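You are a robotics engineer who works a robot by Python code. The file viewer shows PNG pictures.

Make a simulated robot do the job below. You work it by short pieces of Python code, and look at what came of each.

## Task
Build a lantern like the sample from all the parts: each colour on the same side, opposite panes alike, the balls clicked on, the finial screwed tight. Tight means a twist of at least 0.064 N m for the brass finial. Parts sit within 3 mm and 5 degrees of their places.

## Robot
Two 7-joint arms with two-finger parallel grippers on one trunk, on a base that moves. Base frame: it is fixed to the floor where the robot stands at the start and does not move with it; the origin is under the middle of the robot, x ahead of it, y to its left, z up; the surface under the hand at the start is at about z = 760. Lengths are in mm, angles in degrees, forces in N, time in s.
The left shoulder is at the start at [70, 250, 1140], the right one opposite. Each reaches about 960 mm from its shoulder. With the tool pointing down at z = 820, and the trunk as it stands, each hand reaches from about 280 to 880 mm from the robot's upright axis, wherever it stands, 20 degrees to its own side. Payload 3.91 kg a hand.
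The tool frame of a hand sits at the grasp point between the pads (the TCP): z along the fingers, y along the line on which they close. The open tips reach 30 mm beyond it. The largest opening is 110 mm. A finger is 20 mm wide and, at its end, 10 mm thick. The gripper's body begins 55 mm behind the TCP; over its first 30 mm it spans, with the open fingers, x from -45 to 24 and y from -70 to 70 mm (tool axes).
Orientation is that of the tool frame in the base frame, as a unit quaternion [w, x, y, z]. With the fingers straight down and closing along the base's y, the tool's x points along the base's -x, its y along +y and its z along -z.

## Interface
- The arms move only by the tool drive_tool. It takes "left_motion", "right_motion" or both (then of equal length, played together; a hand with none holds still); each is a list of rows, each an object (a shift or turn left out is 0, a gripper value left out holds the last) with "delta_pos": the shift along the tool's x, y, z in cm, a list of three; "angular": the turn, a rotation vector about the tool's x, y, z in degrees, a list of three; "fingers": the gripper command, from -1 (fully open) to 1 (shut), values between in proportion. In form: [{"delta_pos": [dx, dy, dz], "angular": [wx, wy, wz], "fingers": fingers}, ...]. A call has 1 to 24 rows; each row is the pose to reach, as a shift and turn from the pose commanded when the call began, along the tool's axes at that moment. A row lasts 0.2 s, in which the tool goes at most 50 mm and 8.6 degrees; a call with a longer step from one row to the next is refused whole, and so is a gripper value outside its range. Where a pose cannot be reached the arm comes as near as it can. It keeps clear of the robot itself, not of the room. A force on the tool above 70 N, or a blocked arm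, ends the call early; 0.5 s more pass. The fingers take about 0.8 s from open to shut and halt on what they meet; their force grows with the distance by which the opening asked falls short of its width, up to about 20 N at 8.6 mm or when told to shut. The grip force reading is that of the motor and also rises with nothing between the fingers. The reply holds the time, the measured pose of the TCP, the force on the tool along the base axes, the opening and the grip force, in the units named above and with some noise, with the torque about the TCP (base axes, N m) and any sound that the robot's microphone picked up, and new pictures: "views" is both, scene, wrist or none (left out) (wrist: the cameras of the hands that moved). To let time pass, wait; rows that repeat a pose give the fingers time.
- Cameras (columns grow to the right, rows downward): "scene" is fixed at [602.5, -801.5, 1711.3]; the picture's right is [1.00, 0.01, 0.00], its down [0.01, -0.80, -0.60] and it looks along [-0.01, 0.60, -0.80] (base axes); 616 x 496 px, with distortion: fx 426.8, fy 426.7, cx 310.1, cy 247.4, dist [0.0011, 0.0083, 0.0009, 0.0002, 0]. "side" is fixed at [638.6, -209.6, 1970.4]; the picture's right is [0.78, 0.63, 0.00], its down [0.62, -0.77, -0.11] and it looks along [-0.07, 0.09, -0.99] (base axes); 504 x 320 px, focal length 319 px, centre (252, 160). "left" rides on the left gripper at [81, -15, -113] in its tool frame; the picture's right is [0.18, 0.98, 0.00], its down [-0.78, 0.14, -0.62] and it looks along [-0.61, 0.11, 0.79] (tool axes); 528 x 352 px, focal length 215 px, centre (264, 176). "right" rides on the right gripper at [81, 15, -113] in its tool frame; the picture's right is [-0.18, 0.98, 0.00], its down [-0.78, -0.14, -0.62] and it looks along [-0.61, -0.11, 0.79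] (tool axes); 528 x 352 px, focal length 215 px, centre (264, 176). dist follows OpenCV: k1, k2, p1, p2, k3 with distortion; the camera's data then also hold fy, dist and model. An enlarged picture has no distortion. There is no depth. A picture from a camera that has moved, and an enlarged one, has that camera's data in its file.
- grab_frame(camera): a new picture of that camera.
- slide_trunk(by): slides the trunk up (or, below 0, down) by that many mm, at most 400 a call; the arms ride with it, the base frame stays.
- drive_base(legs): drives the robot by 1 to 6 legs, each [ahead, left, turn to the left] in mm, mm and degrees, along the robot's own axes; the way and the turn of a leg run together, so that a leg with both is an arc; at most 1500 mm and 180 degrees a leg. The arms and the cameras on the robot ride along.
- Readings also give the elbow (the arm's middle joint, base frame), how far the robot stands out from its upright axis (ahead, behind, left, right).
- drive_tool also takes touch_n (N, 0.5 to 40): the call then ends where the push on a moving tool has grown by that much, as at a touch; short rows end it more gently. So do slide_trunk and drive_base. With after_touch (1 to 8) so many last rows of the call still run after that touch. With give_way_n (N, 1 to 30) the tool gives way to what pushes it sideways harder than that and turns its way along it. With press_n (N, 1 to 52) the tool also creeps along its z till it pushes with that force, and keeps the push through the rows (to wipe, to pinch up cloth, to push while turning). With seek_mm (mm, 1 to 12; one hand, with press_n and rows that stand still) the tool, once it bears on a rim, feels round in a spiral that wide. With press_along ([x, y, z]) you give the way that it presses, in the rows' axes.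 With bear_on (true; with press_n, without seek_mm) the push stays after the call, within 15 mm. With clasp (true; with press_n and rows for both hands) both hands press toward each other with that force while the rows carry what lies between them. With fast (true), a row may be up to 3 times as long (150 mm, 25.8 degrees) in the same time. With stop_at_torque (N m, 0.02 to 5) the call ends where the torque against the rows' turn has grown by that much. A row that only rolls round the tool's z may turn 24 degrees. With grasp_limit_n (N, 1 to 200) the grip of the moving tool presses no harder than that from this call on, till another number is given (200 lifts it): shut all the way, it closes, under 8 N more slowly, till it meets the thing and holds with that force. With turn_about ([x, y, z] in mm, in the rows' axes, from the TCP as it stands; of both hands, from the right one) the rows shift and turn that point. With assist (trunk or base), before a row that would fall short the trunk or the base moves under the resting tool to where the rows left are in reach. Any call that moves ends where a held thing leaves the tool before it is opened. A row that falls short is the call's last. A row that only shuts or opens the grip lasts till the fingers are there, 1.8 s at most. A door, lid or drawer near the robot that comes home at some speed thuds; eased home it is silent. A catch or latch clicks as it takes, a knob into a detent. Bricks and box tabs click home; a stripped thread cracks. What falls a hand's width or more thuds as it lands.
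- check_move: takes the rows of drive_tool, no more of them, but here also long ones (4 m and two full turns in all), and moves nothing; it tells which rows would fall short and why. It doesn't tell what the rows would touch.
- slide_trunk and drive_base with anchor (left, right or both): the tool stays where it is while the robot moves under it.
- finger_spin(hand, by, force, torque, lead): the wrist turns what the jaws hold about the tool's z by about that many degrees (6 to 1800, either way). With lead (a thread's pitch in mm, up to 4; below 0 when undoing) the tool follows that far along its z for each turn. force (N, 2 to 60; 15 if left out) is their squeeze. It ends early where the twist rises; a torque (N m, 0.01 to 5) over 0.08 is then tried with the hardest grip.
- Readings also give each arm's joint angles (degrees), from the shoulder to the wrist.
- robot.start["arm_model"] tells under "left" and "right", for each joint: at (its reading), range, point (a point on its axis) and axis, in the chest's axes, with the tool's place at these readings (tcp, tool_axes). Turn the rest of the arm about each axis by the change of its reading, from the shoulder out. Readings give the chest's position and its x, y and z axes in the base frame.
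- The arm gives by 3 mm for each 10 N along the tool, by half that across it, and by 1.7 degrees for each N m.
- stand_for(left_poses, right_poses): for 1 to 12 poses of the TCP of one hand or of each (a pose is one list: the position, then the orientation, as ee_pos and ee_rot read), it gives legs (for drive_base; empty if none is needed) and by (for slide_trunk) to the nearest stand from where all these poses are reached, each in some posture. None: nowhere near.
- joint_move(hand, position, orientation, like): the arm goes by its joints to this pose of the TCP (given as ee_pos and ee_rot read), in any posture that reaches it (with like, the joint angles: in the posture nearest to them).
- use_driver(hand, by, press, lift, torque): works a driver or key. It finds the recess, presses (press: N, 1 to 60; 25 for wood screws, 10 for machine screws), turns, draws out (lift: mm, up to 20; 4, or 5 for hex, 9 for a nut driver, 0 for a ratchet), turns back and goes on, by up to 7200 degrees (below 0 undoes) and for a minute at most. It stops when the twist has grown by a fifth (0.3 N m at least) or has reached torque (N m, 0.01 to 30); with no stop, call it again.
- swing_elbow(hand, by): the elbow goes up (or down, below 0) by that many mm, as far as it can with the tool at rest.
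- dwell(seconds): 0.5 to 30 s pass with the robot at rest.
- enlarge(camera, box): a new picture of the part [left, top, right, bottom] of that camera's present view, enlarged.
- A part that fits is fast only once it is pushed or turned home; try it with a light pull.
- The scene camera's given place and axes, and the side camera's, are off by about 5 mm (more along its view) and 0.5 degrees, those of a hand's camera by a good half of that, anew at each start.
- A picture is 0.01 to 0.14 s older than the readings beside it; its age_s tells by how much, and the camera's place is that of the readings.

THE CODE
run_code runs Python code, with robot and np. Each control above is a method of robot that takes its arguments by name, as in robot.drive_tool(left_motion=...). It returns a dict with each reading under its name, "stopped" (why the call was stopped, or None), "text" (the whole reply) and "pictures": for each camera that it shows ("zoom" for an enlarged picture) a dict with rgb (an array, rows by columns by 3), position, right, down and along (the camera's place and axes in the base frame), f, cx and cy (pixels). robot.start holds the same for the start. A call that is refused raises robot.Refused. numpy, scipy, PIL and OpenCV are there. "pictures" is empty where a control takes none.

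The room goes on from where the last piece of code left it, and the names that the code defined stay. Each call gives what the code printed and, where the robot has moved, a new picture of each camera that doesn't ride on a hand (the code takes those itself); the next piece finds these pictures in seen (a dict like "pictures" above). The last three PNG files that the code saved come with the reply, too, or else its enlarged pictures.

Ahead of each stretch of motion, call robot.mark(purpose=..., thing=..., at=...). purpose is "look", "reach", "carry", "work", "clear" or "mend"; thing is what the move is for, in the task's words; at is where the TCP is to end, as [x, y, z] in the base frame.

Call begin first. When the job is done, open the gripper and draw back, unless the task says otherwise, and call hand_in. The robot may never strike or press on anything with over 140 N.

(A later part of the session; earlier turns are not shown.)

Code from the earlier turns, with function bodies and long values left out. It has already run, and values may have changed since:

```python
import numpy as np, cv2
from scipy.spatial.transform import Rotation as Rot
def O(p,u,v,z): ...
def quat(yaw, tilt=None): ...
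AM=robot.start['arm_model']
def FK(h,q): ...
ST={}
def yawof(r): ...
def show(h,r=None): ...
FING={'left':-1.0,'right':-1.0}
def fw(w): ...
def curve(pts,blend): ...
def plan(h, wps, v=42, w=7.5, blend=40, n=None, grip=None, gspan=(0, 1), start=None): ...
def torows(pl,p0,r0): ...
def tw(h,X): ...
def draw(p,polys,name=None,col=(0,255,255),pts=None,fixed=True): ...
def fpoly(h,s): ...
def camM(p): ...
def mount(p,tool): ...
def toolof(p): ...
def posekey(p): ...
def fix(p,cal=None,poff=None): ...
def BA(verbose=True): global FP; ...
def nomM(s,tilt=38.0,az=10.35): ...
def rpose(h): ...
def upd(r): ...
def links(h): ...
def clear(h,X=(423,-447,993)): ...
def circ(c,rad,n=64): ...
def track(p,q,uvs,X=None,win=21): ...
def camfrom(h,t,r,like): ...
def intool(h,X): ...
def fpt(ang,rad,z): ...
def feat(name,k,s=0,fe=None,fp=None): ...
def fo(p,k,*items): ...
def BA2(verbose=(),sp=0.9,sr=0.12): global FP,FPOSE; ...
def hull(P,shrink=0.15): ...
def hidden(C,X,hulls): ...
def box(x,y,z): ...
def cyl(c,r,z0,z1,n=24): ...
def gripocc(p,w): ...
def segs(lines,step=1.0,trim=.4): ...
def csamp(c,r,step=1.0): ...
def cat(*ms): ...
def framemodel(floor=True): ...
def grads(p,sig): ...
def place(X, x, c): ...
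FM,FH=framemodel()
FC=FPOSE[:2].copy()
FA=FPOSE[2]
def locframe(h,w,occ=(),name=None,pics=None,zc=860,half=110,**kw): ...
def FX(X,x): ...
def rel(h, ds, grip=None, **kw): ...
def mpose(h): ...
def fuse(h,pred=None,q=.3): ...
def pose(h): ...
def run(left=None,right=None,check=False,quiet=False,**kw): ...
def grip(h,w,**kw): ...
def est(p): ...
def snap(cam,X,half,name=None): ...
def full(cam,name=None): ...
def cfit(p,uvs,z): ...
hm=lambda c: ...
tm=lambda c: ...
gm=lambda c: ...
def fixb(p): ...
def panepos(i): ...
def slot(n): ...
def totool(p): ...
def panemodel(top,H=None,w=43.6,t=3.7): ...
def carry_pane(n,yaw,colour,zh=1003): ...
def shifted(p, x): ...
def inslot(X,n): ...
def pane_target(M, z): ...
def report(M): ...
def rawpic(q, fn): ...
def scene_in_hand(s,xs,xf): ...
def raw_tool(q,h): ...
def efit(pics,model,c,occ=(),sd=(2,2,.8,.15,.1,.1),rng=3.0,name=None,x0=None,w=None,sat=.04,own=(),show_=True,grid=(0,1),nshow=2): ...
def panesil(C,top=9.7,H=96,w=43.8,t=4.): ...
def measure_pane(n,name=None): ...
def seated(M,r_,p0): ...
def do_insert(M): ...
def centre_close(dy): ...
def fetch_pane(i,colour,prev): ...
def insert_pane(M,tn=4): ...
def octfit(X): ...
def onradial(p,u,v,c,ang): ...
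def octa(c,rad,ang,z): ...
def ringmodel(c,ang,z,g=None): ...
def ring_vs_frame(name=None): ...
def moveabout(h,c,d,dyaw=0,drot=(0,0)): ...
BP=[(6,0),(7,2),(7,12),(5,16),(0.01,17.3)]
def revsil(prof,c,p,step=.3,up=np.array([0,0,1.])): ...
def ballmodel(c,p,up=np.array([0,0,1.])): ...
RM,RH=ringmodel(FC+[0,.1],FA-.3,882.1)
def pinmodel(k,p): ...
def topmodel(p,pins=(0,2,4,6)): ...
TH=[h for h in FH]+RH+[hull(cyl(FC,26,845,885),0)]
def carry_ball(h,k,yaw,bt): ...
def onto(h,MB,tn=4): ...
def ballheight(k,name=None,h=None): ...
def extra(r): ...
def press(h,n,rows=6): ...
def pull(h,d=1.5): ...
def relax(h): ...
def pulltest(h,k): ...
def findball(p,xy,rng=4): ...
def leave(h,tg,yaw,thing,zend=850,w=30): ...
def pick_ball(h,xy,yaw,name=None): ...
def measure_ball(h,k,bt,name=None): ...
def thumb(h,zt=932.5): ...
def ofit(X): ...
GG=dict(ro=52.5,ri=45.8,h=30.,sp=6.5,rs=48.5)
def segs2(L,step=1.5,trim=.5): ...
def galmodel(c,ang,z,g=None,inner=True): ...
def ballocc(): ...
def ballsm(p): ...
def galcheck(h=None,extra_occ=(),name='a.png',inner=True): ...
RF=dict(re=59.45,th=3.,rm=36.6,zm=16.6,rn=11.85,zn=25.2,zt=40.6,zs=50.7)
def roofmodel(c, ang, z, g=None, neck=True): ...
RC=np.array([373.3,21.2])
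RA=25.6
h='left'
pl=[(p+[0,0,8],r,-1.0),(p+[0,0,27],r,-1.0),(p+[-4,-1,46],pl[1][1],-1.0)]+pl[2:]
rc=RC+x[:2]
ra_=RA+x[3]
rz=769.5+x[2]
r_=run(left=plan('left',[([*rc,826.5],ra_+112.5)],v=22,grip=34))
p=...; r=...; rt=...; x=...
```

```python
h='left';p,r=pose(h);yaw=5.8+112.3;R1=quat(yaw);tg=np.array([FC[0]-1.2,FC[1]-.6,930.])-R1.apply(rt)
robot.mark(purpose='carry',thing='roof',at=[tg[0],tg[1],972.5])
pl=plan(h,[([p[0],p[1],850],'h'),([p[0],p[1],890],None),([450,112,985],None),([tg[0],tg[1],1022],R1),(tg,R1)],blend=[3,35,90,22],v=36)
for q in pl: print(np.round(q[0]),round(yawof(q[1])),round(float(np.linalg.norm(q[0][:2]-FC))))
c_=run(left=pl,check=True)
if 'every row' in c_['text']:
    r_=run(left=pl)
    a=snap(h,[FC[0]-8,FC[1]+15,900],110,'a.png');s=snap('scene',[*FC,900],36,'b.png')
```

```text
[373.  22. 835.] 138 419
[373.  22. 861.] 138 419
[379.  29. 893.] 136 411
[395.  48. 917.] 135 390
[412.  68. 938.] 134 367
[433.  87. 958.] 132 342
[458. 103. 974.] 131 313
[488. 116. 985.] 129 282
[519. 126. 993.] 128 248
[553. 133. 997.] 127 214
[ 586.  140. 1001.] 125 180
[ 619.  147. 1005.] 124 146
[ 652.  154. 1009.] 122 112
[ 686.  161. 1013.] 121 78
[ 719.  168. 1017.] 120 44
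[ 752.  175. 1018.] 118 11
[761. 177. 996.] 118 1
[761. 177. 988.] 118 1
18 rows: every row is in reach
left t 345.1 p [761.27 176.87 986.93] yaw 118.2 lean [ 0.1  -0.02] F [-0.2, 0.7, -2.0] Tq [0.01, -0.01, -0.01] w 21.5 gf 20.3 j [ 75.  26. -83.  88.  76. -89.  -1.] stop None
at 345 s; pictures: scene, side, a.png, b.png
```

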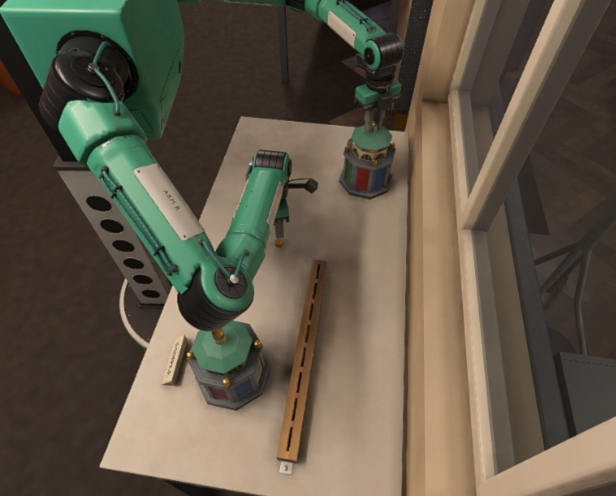

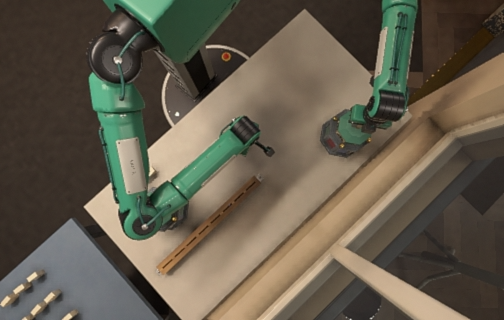

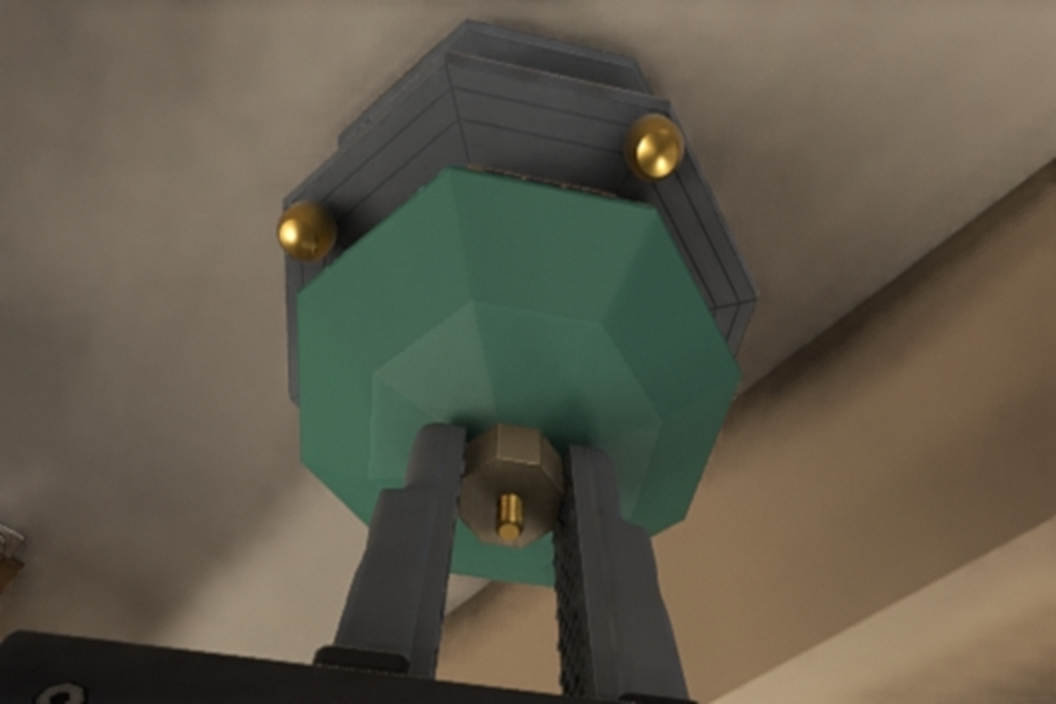

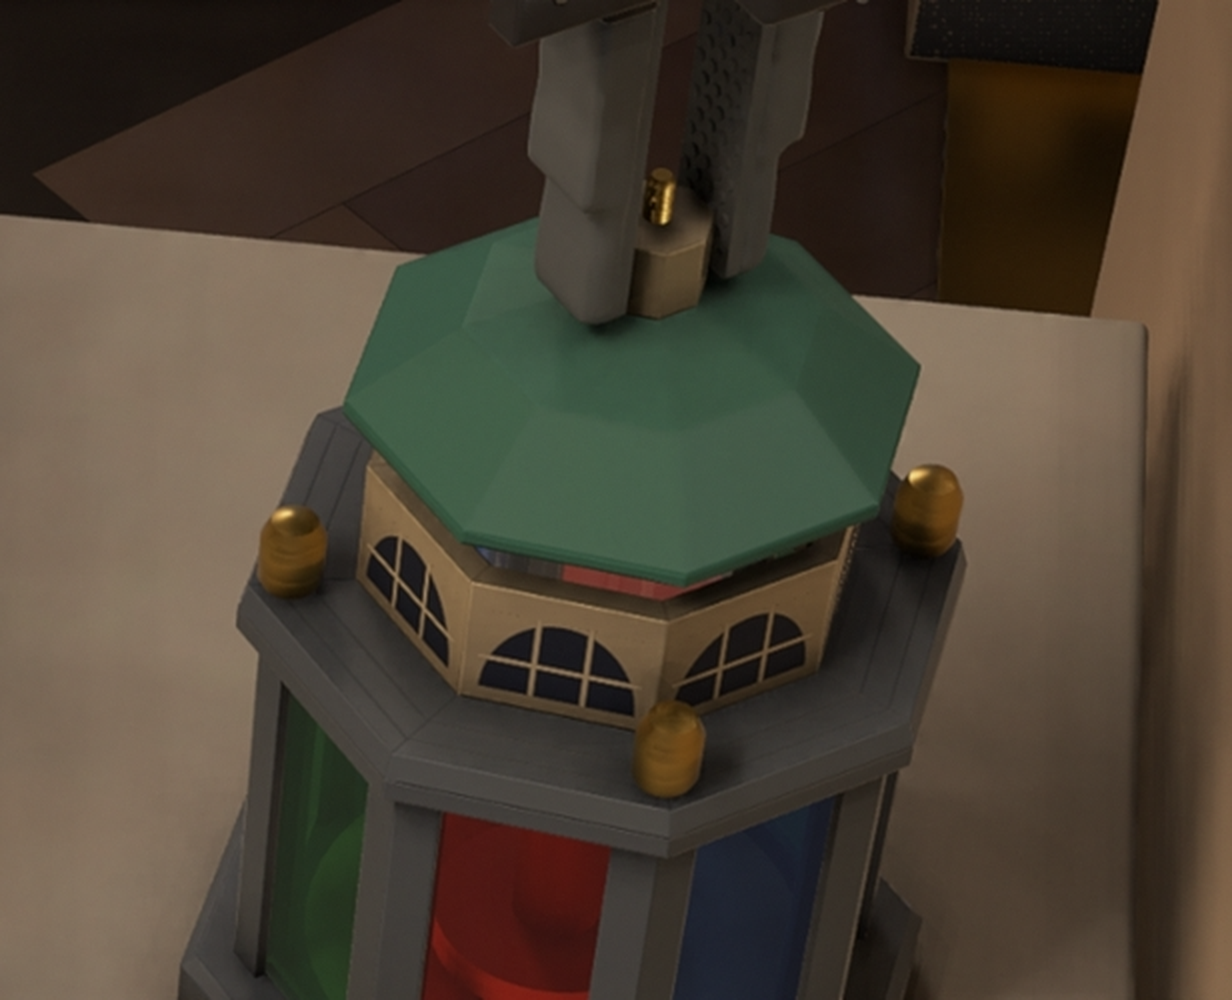

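```python
h='left';t,r=pose(h);w=ST['left_grip_width'];c=t+r.apply(rt);ang=yawof(r)-112.3
Mr,Hr=roofmodel(c[:2],ang,c[2]);_,Hr2=roofmodel(c[:2],ang,c[2],dict(RF,re=61.5,th=4))
Mg,Hg=galmodel(FC,FA,912.1,inner=False);_,Hg2=galmodel(FC,FA,912.1,dict(GG,ro=54.5,ri=45,rs=50))
go=gripocc(a,w)
xf=efit([a],cat(FM,RM),[*FC,876],occ=Hg2+Hr2+ballocc(),own=TH,w=w,name='a.png',x0=[-1,-.3,-.5,0,0,0])
xs=efit([s],cat(FM,RM),[*FC,876],own=TH,occ=Hg2+Hr2+ballocc()+go,sd=(2,2,0,.3,0,0),rng=1.5)
sh=scene_in_hand(s,xs,xf)
s0=rawpic(shifted(s,xs),(Rot.identity(),np.zeros(3)))
xg=efit([s0],Mg,[*FC,912.1],own=Hg,occ=Hr2+ballocc()+go,sd=(.6,.6,0,.5,0,0),rng=0);print('gallery vs ring',xg)
x1=efit([a],Mr,c,own=Hr,w=w,sd=(1,1,1,.5,.5,.5),rng=1.2)
vis=~hidden(sh['position'],Mr[0],go);res=[]
ray_=a['position']-c;ray_/=np.linalg.norm(ray_)
for s_ in(-2,-1,0,1,2):
    x0=x1.copy();x0[:3]+=ray_*s_
    x=efit([a,sh],[Mr,(Mr[0][vis],Mr[1][vis])],c,own=Hr,w=w,sd=(1,1,1.5,.5,.5,.5),rng=0,x0=x0,show_=False);res.append((efit.score,x));print(s_,'%.3f'%efit.score,x)
x=max(res,key=lambda a:a[0])[1]
x=efit([a,sh],[Mr,(Mr[0][vis],Mr[1][vis])],c,own=Hr,w=w,sd=(1,1,1.5,.5,.5,.5),rng=0,x0=x,name='b.png')
galc=FX([*(FC+xg[:2]),912.1],xf);print('eave top - gallery top',c+x[:3]-galc,'angle',ang+x[3]-(FA-180+xf[3]+xg[3]))
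```

```text
efit [-1.38 -0.6   0.43 -0.    0.11  0.07] score 0.570 n [307]
efit [-0.44 -0.51  0.   -0.03  0.    0.  ] score 0.605 n [942]
efit [0.31 0.12 0.   0.18 0.   0.  ] score 0.759 n [294]
gallery vs ring [0.31 0.12 0.   0.18 0.   0.  ]
efit [ 0.17 -0.28 -0.32  0.12 -0.09 -0.14] score 0.662 n [539]
-2 0.667 [ 0.16 -0.18  0.2   0.14 -0.17  0.04]
-1 0.666 [ 0.15 -0.18  0.21  0.15 -0.16  0.04]
0 0.667 [ 0.15 -0.17  0.23  0.12 -0.17  0.05]
1 0.667 [ 0.14 -0.17  0.23  0.12 -0.16  0.05]
2 0.667 [ 0.14 -0.15  0.31  0.16 -0.18  0.03]
efit [ 0.14 -0.17  0.22  0.13 -0.17  0.09] score 0.667 n [539, 596]
eave top - gallery top [ 0.1  -0.13 17.07] angle 0.04556482301020992
at 345 s; pictures: a.png, b.png
```

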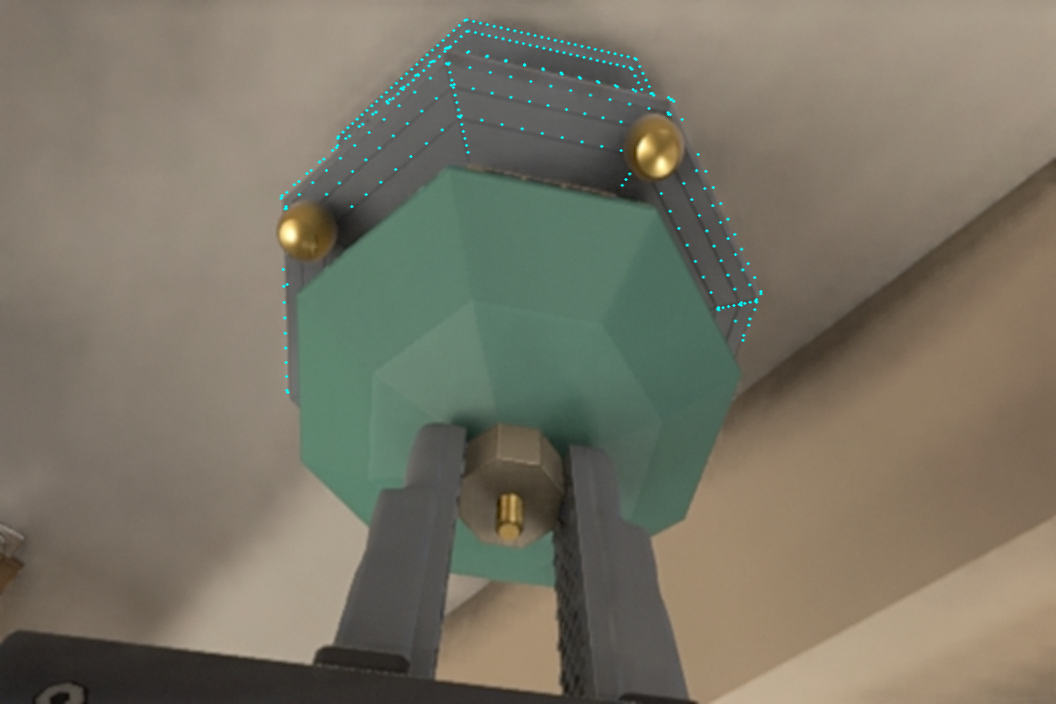

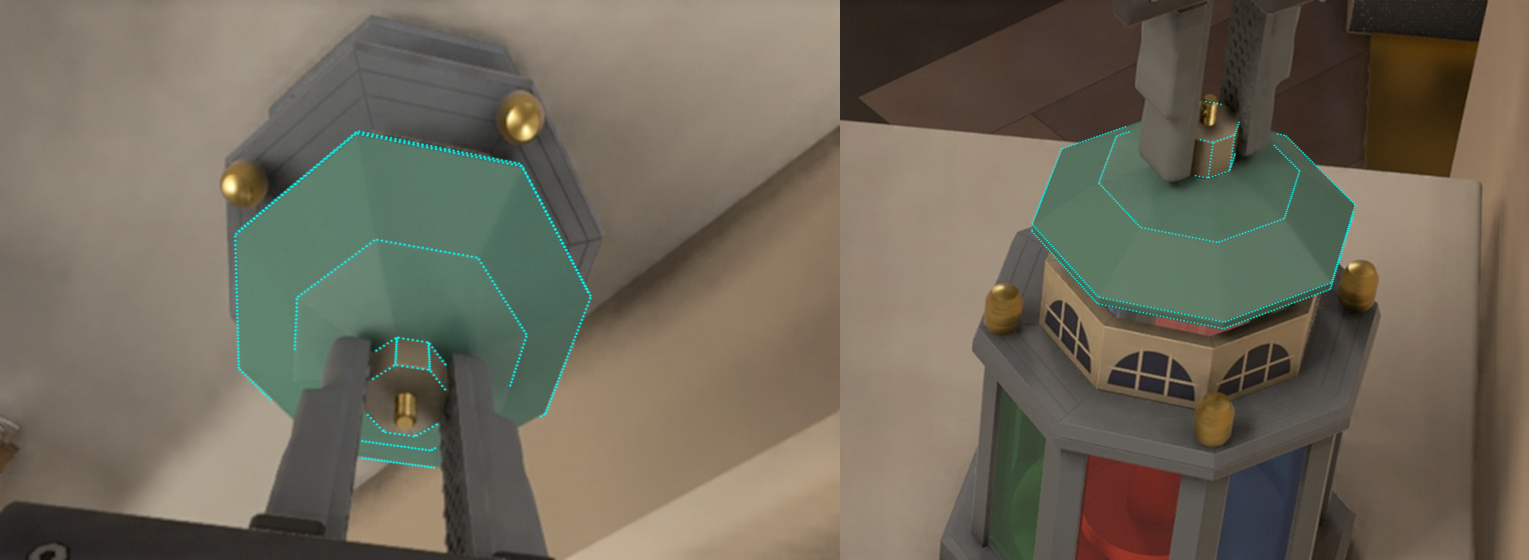

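```python
d=c+x[:3]-galc;p0,r=pose(h)
pa=p0-[d[0],d[1],3]
robot.mark(purpose='carry',thing='roof',at=[pa[0],pa[1],p0[2]-14.1])
r_=run(left=[(pa,r,1.0)]+plan(h,[(pa-[0,0,13.8],r)],v=3.5,start=(pa,r)),touch_n=4)
print('travel',pose(h)[0]-p0)
def roofcheck(h=None,extra_occ=(),name='a.png'):
    s=snap('scene',[*FC,895],36)
    Mr,Hr=roofmodel(FC,FA,915.1);_,Hr2=roofmodel(FC,FA,915.1,dict(RF,re=61.5,th=4));_,Hg2=galmodel(FC,FA,912.1,dict(GG,ro=54.5,ri=45,rs=50))
    go=gripocc(est(dict(robot.start['pictures'][h],cam=h)),ST[h+'_grip_width']+1.5) if h else []
    go=go+list(extra_occ)
    xs=efit([s],cat(FM,RM),[*FC,876],own=TH,occ=Hg2+Hr2+ballocc()+go,sd=(3,3,0,2,0,0),rng=1.5)
    sh=rawpic(shifted(s,xs),(Rot.identity(),np.zeros(3)))
    x=efit([sh],Mr,[*FC,915.1],own=Hr,occ=ballocc()+go,sd=(.6,0,1.5,1,.5,.5),rng=0,name=name);print('roof vs nominal',x);return xs,x
xs,x=roofcheck('left')
```

```text
left t 347.1 p [760.48 176.1  972.45] yaw 118.3 lean [ 0.12 -0.01] F [0.1, -0.1, -2.1] Tq [0.03, -0.02, -0.03] w 21.5 gf 19.9 j [ 74.  26. -84.  88.  75. -88.  -1.] stop stopped in row 7 (left hand): the force on the tool changed by as much as was asked; the commanded pose now lies on the row's line, as far along as the tool got
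["stopped in row 7 (left hand): the force on the tool changed by as much as was asked; the commanded pose now lies on the row's line, as far along as the tool got"]
travel [ -0.79  -0.76 -14.48]
efit [-0.44 -0.49  0.   -0.04  0.    0.  ] score 0.609 n [975]
efit [-0.54  0.    0.09  0.39 -0.26  0.23] score 0.676 n [591]
roof vs nominal [-0.54  0.    0.09  0.39 -0.26  0.23]
at 347 s; pictures: scene, side, a.png
```

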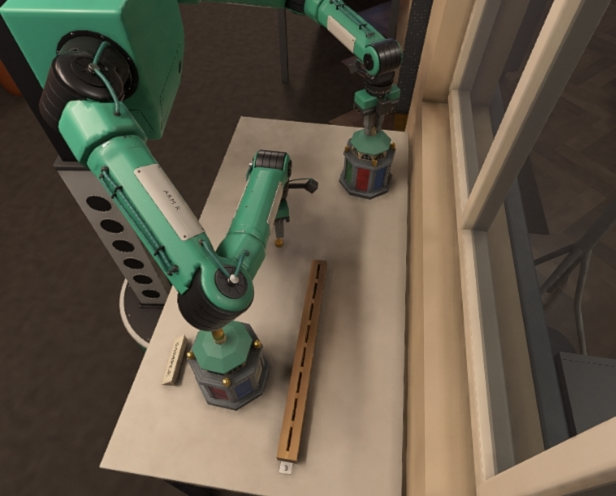

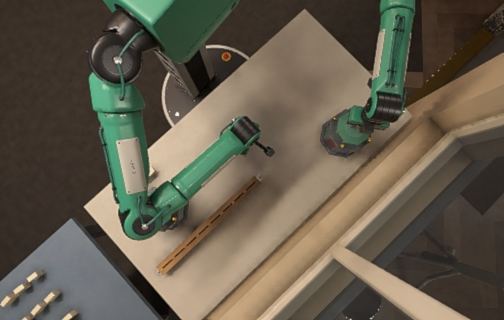

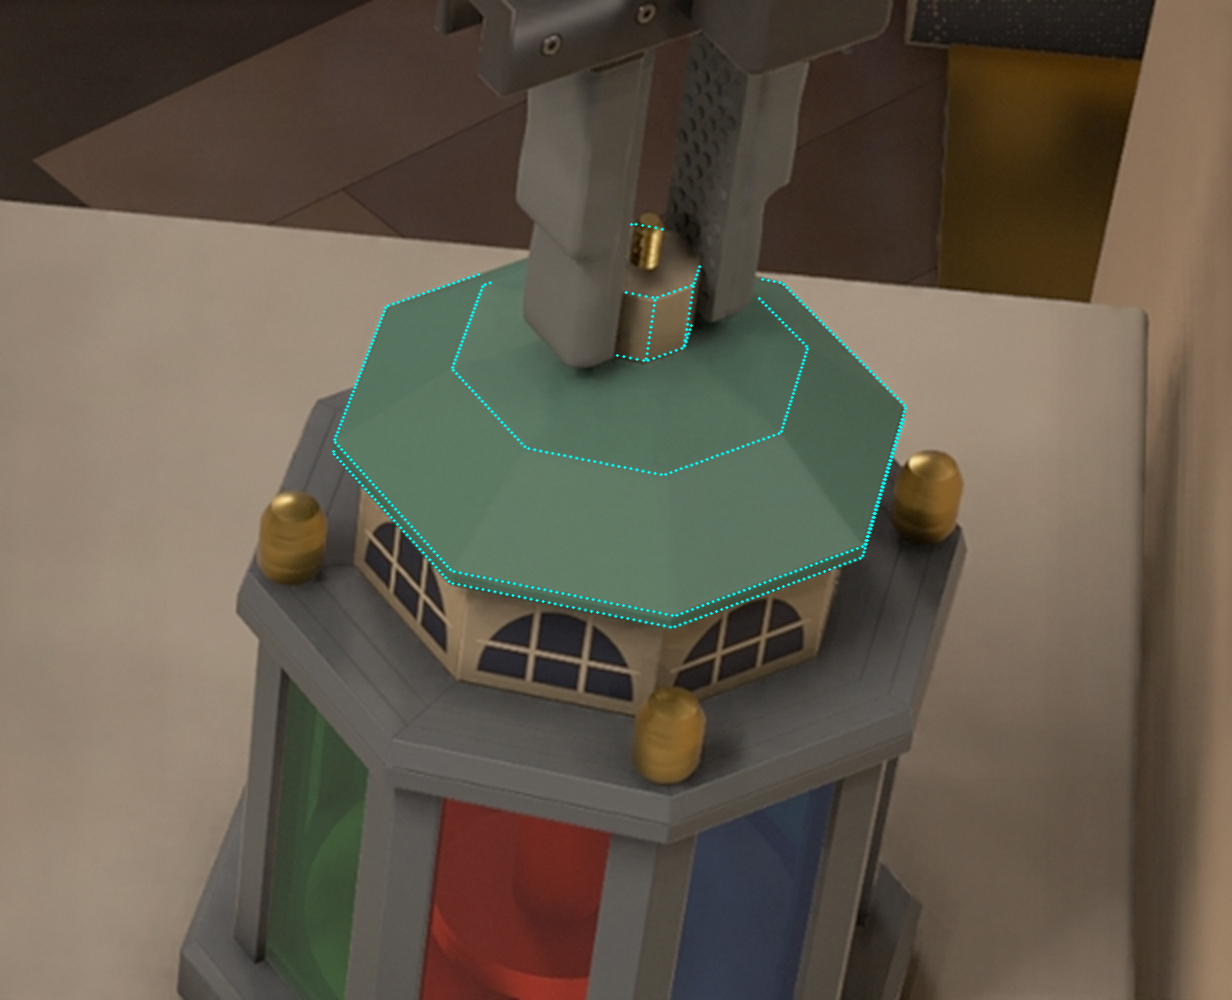

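```python
st1=snap('left',[761,176,960],20,'a.png')
st2=snap('scene',[505.6,-80.9,778],9,'b.png')
st3=snap('right',[505.6,-80.9,778],26,'c.png')
```

```text
at 347 s; pictures: a.png, b.png, c.png
```

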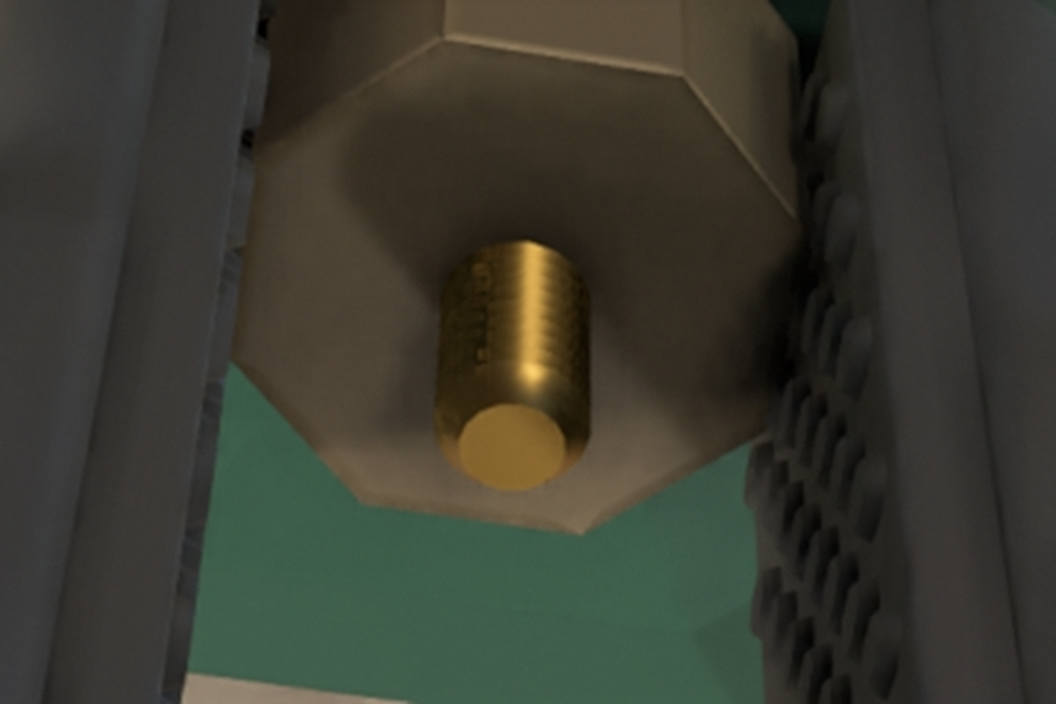

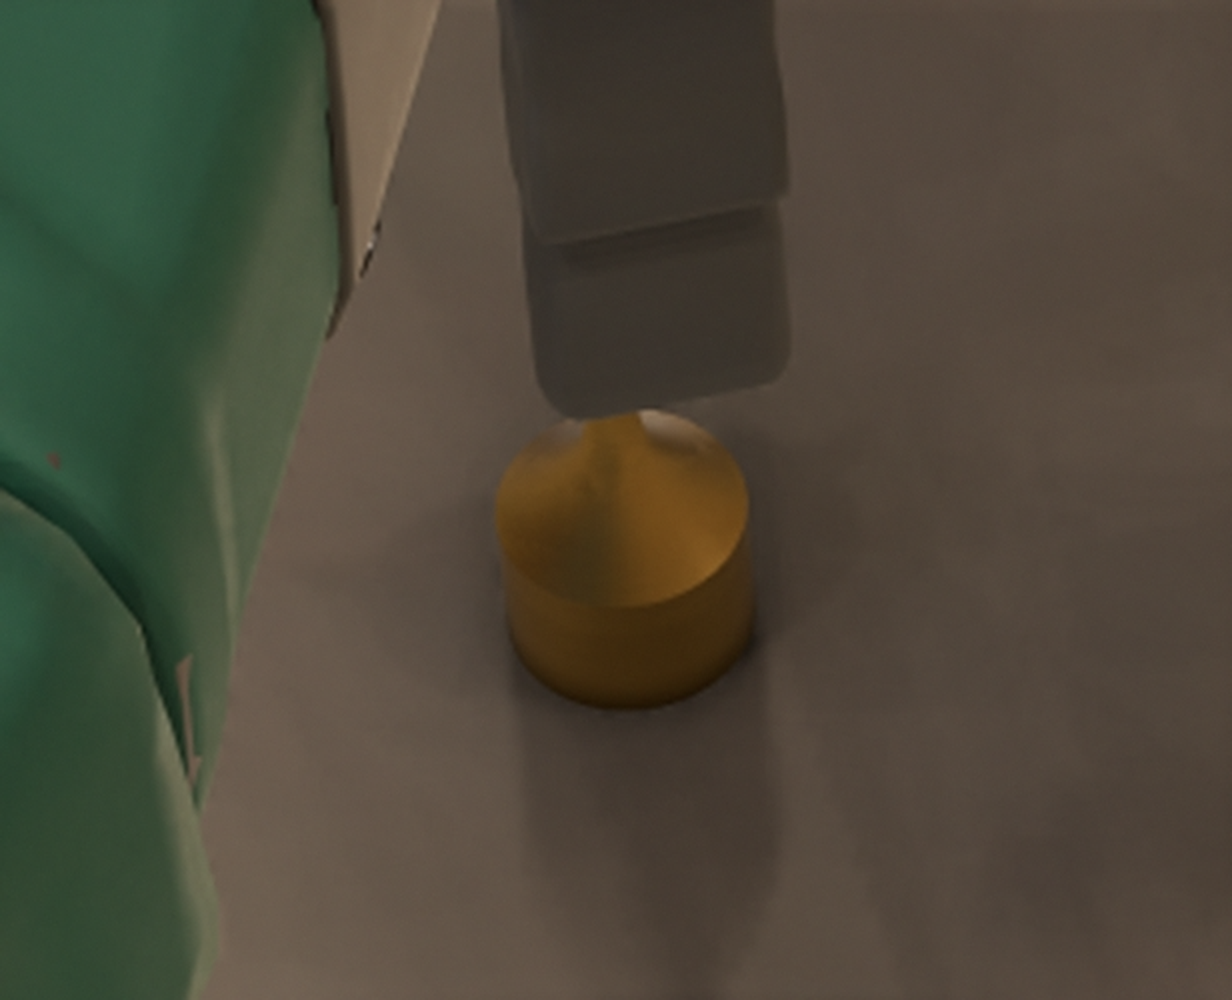

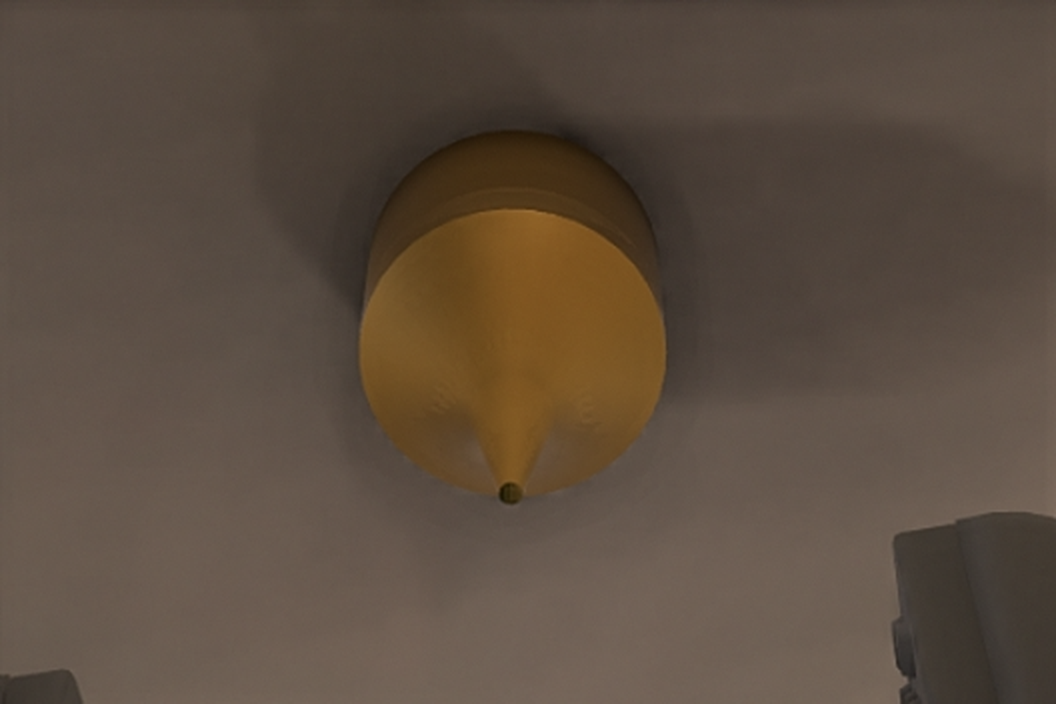

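```python
print(BP)
def finmodel(c,p,rr=11.,hh=16.,up=np.array([0,0,1.]),tip=True):
    c=np.array(c,float)
    ms=[revsil([(rr,0),(rr,hh)],c,p,up=up),csamp(c+hh*up,rr,.4)]
    return cat(*ms)
print('tip on z797.4',O(st3,511,493,797.4))
for z in(774,776,778,780):
    print(z,'right',cfit(st3,[(360,350),(666,350),(513,208),(405,250),(622,252),(400,445),(622,448)],z),'scene',cfit(st2,[(496,515),(749,510),(622,607),(535,582),(712,578),(705,428),(540,438)],z))
```

```text
[(6, 0), (7, 2), (7, 12), (5, 16), (0.01, 17.3)]
tip on z797.4 [504.9  -80.16 797.4 ]
774 right (array([503.95, -80.28]), np.float64(10.94), array([ 0.06,  0.1 , -0.02, -0.02, -0.03, -0.02, -0.07])) scene (array([505.58, -79.38]), np.float64(10.98), array([ 0.14, -0.08, -0.11, -0.02,  0.12,  0.07, -0.12]))
776 right (array([504.86, -80.22]), np.float64(10.83), array([ 0.06,  0.1 , -0.02, -0.02, -0.03, -0.02, -0.06])) scene (array([505.79, -80.93]), np.float64(10.96), array([ 0.14, -0.08, -0.11, -0.02,  0.12,  0.07, -0.12]))
778 right (array([505.77, -80.15]), np.float64(10.72), array([ 0.06,  0.1 , -0.02, -0.02, -0.03, -0.02, -0.06])) scene (array([506.  , -82.47]), np.float64(10.93), array([ 0.14, -0.08, -0.11, -0.02,  0.12,  0.07, -0.12]))
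780 right (array([506.67, -80.08]), np.float64(10.61), array([ 0.06,  0.1 , -0.02, -0.02, -0.03, -0.02, -0.06])) scene (array([506.21, -84.01]), np.float64(10.91), array([ 0.14, -0.08, -0.11, -0.02,  0.12,  0.07, -0.12]))
at 347 s; pictures: none, as the robot has not moved
```

```python
print(np.round(links('right')))
```

```text
[[ 207.  -94. 1283.]
 [ 207. -170. 1283.]
 [ 273. -256. 1232.]
 [ 440. -442. 1104.]
 [ 471. -329. 1079.]
 [ 504.  -81. 1051.]
 [ 504.  -80.  996.]]
at 347 s; pictures: none, as the robot has not moved
```

```python
def linksq(h,q):
    c=np.array(ST['chest position']);A=np.array(ST['chest axes']).T;m=AM[h];Rm=np.eye(3);t=np.zeros(3);out=[]
    for i in range(7):
        a=np.array(m['axis'][i]);a=a/np.linalg.norm(a);p=np.array(m['point'][i]);out.append(c+A@(Rm@p+t))
        Ri=Rot.from_rotvec(a*np.radians(q[i]-m['at'][i])).as_matrix();t=Rm@(p-Ri@p)+t;Rm=Rm@Ri
    return np.array(out)
def clearq(h,q,X=(423,-447,993)):
    Lk=linksq(h,q);X=np.array(X);d=[]
    for a,b in zip(Lk[2:6],Lk[3:7]):
        t=np.clip((X-a)@(b-a)/((b-a)@(b-a)),0,1);d.append(np.linalg.norm(a+t*(b-a)-X))
    return np.round(d)
def simq(h,q,dps):
    A=np.array(ST['chest axes']).T;q=np.array(q,float)
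    for dp in dps:
        p0,R0,_=FK(h,q);tg=p0+A.T@np.array(dp,float)
        for it in range(4):
            p,Rm,_=FK(h,q);e=np.r_[tg-p,Rot.from_matrix(R0@Rm.T).as_rotvec()*300];J=np.zeros((6,7))
            for i in range(7):
                q2=q.copy();q2[i]+=.01;p2,R2,_=FK(h,q2);J[:,i]=np.r_[p2-p,Rot.from_matrix(R2@Rm.T).as_rotvec()*300]/.01
            q=q+np.linalg.pinv(J)@e
    return q
q=simq('right',ST['right_joint angles'],[[0,0,-6.75]]*10);print(np.round(q),np.round(linksq('right',q)[3]),clearq('right',q))
# check the method on the left arm's descent to the gallery
q=simq('left',[66,17,-100,103,63,-80,-14],[[0,0,-5]]*10);print('left sim',np.round(q),'real [62,16,-102,98,60,-76,-15]')
q=simq('left',[59,24,-105,124,51,-85,26],[[0,0,-5.8]]*10);print('left sim',np.round(q),'real [55,23,-108,118,45,-80,24]')
e1=snap('scene',[430,-445,1030],60,'a.png')
```

```text
[  48.   44.  -94.  118. -133.   77.   66.] [ 431. -431. 1078.] [ 87.  86. 138. 375.]
left sim [  62.   16. -102.   98.   60.  -76.  -16.] real [62,16,-102,98,60,-76,-15]
left sim [  55.   23. -108.  117.   46.  -80.   24.] real [55,23,-108,118,45,-80,24]
at 347 s; pictures: a.png
```

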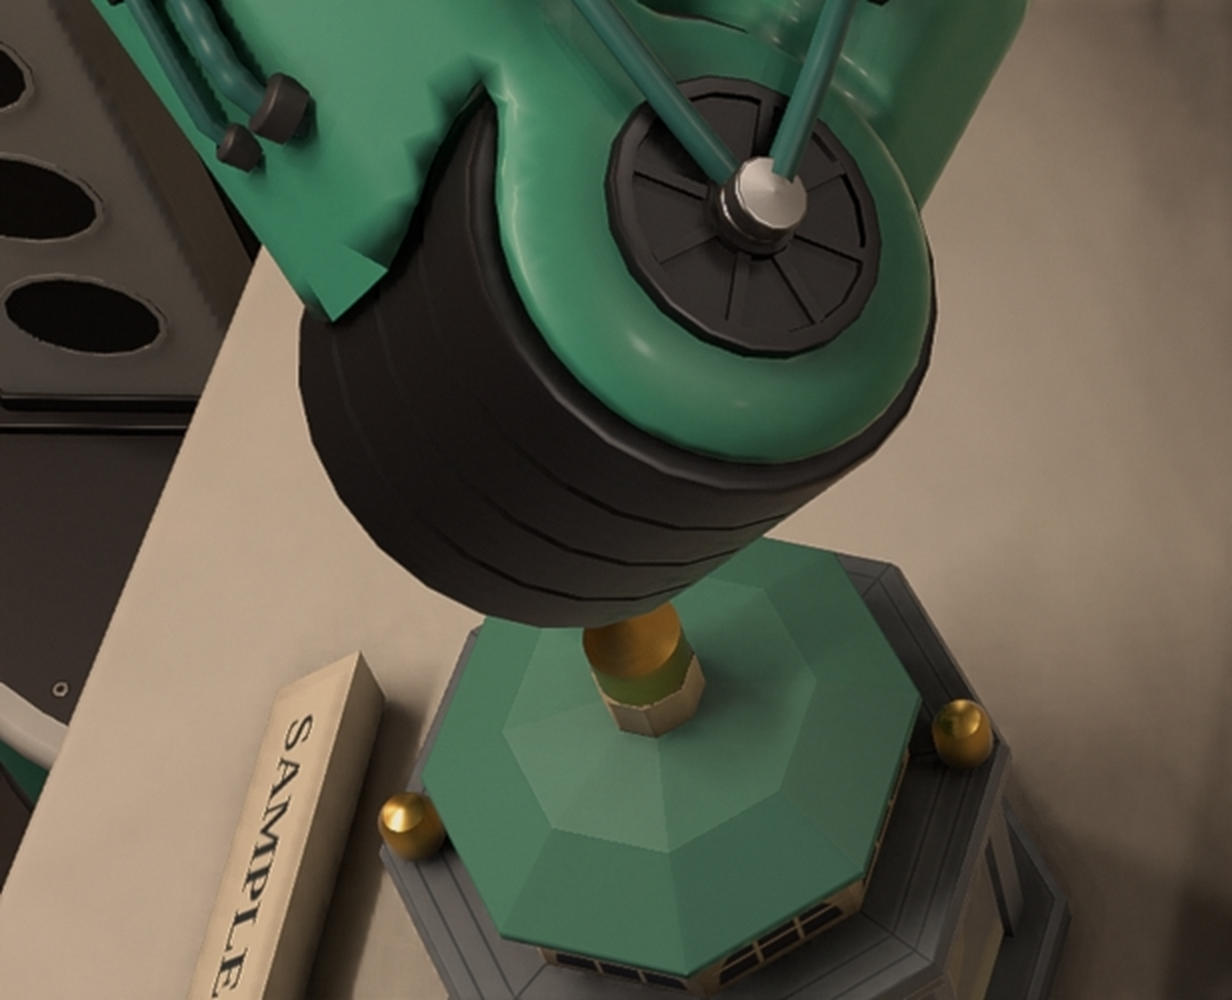

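```python
h='left';p,r=pose(h)
robot.mark(purpose='clear',thing='roof',at=[600,410,1020])
pl=[(p,r,fw(36))]*2
st=(p,r);FING[h]=fw(36)
pl+=plan(h,[([p[0],p[1],1003],'h'),([p[0],p[1],1030],None),([600,410,1020],'h')],blend=[2,20],v=36,start=st)
for q in pl: print(np.round(q[0]),round(yawof(q[1])),round(q[2],2))
c_=run(left=pl,check=True)
if 'every row' in c_['text']:
    r_=run(left=pl)
    xs,x=roofcheck(None)
```

```text
[760. 176. 972.] 118 0.35
[760. 176. 972.] 118 0.35
[760. 176. 981.] 118 0.35
[ 760.  176. 1006.] 118 0.35
[ 752.  189. 1029.] 118 0.35
[ 733.  217. 1028.] 118 0.35
[ 714.  244. 1027.] 118 0.35
[ 695.  272. 1026.] 118 0.35
[ 676.  300. 1025.] 118 0.35
[ 657.  327. 1024.] 118 0.35
[ 638.  355. 1022.] 118 0.35
[ 619.  382. 1021.] 118 0.35
[ 605.  403. 1020.] 118 0.35
[ 600.  410. 1020.] 118 0.35
14 rows: every row is in reach
left t 351.3 p [ 601.25  410.27 1020.42] yaw 118.3 lean [ 0.11 -0.07] F [-0.3, -0.4, 0.5] Tq [-0.01, -0.02, 0.0] w 35.5 gf 0.2 j [ 72.  68. -81. 122.  80. -87.  -8.] stop None
efit [-0.44 -0.49  0.   -0.04  0.    0.  ] score 0.610 n [975]
efit [-0.61  0.    0.1   0.42 -0.08  0.18] score 0.673 n [728]
roof vs nominal [-0.61  0.    0.1   0.42 -0.08  0.18]
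at 351 s; pictures: scene, side, a.png
```

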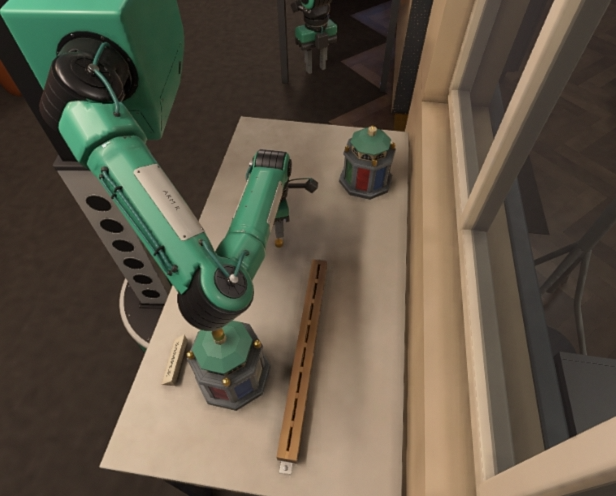

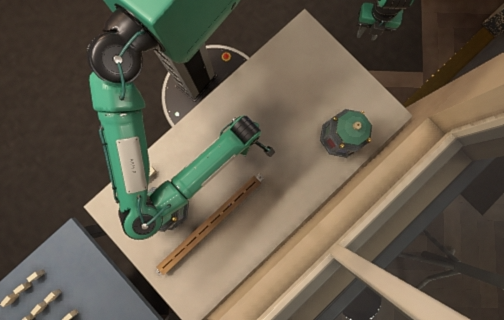

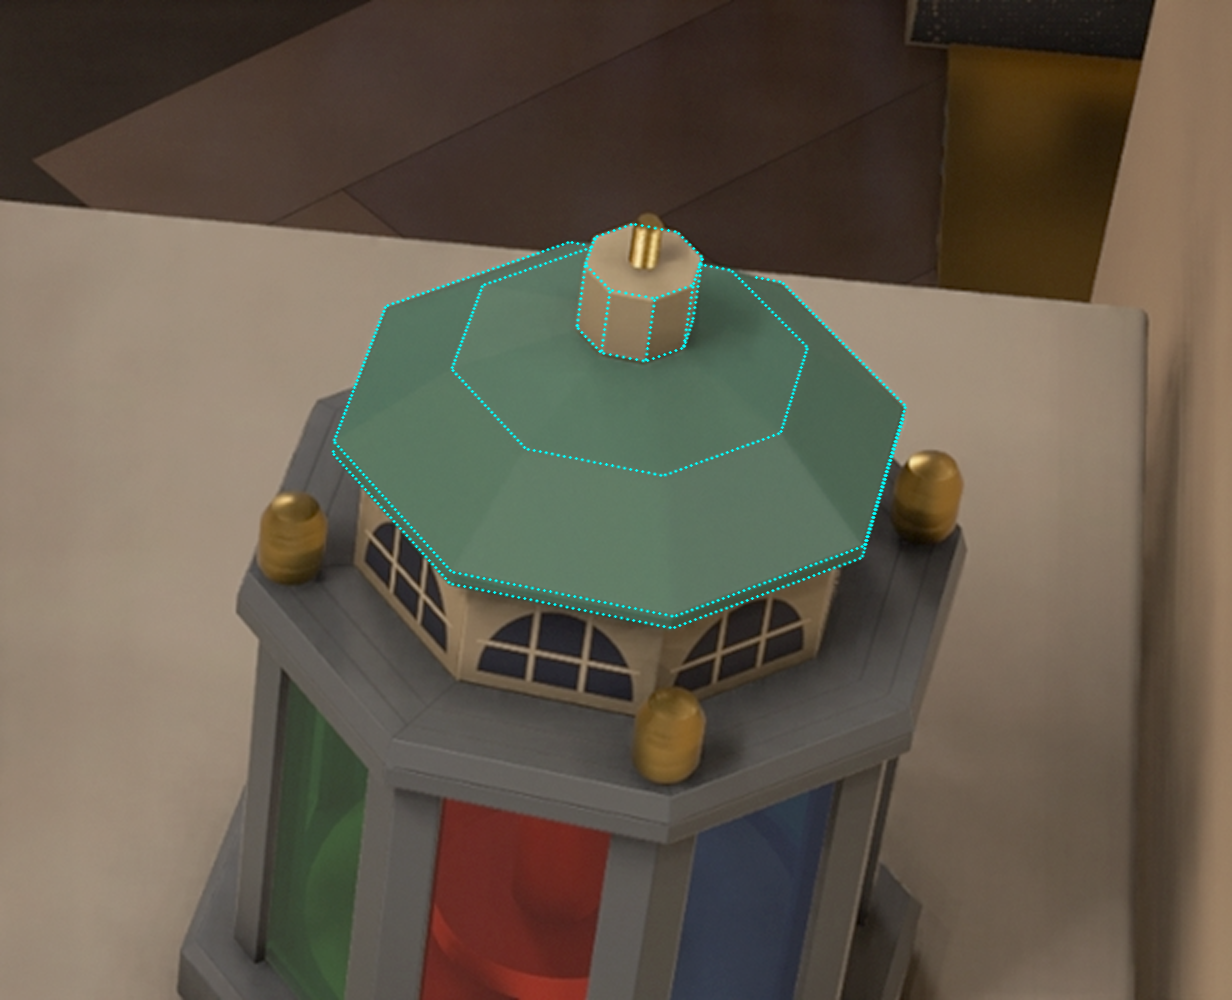

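```python
h='right'
robot.mark(purpose='reach',thing='finial',at=[505,-80.2,793])
p,r=pose(h);r_=upd(robot.swing_elbow(hand='right',by=45));fuse(h,(p,r),.4);show(h);print(extra(r_),ST['right_elbow'],clear(h))
q=simq('right',ST['right_joint angles'],[[0,0,-6.75]]*10);print(np.round(q),np.round(linksq('right',q)[3]),clearq('right',q))
f1=snap(h,[505,-80.2,778],26)
def finmodel(c,p,rr=11.,hh=15.3,up=np.array([0,0,1.])):
    c=np.array(c,float)
    return cat(revsil([(rr,0),(rr,hh)],c,p,up=up),csamp(c+hh*up,rr,.6),csamp(c+36.6*up,.8,.3),csamp(c+36.6*up,.8,.3))
c=np.array([505,-80.2,760.5])
x=efit([f1],finmodel(c,f1),c,sd=(2,2,0,0,0,0),rng=2,name='a.png');print(c+x[:3])
x2=efit([f1],finmodel(c,f1),c,sd=(2,2,2,0,0,0),rng=0,x0=x);print(c+x2[:3])
```

```text
right t 352.4 p [506.16 -79.6  859.86] yaw 15.0 lean [-0.02  0.09] F [-0.1, 0.8, -0.2] Tq [0.0, 0.0, 0.01] w 44.1 gf 0.0 j [  64.   45. -104.  126. -125.   76.   73.] stop None
[] [472.4, -435.8, 1148.4] [164. 161. 184. 376.]
[  59.   42. -107.  118. -130.   71.   72.] [ 466. -423. 1119.] [135. 133. 163. 376.]
efit [ 0.29 -0.38  0.    0.    0.    0.  ] score 0.727 n [293]
[505.29 -80.58 760.5 ]
efit [-0.3  -0.42 -1.33  0.    0.    0.  ] score 0.741 n [293]
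[504.7  -80.62 759.17]
at 352 s; pictures: scene, side, a.png
```

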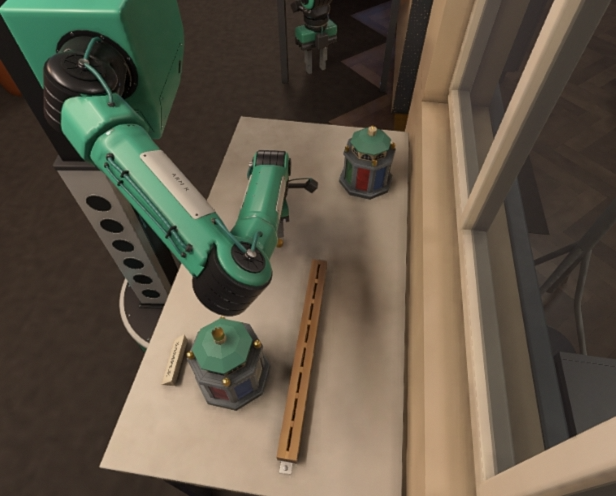

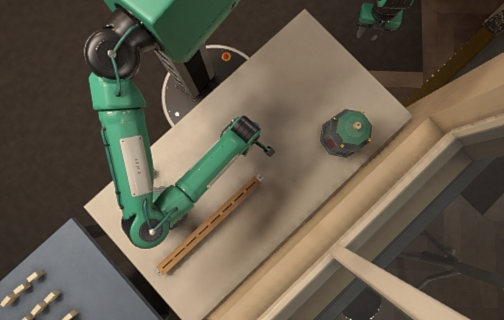

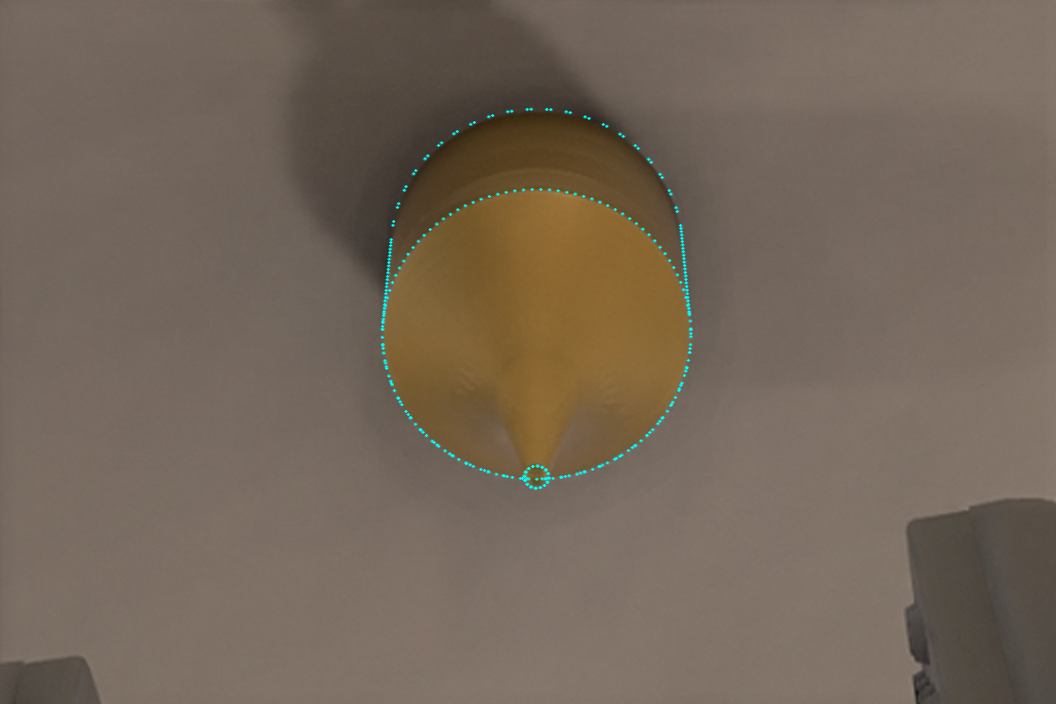

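```python
r_=run(right=plan('right',[([505.0,-80.6,792.7],15)],v=22,grip=32));print(clear('right'))
f2=snap('right',[505,-80.6,778],34);c=np.array([505,-80.6,760.])
x=efit([f2],finmodel(c,f2),c,w=33,sd=(2,2,2,0,0,0),rng=1.5,name='a.png');print(c+x[:3],'in tool',intool('right',c+x[:3]))
f3=snap('scene',[505,-80.6,778],12,'b.png')
```

```text
right t 354.2 p [504.62 -80.62 792.74] yaw 15.0 lean [-0. -0.] F [-0.4, -0.3, -0.7] Tq [-0.01, -0.01, -0.03] w 31.8 gf 0.0 j [  59.   42. -107.  118. -130.   71.   72.] stop None
[136. 134. 163. 375.]
efit [-0.81  0.74 -1.41  0.    0.    0.  ] score 0.722 n [293]
[504.19 -79.86 758.59] in tool [-0.22 -0.85 34.15]
at 354 s; pictures: scene, side, a.png, b.png
```

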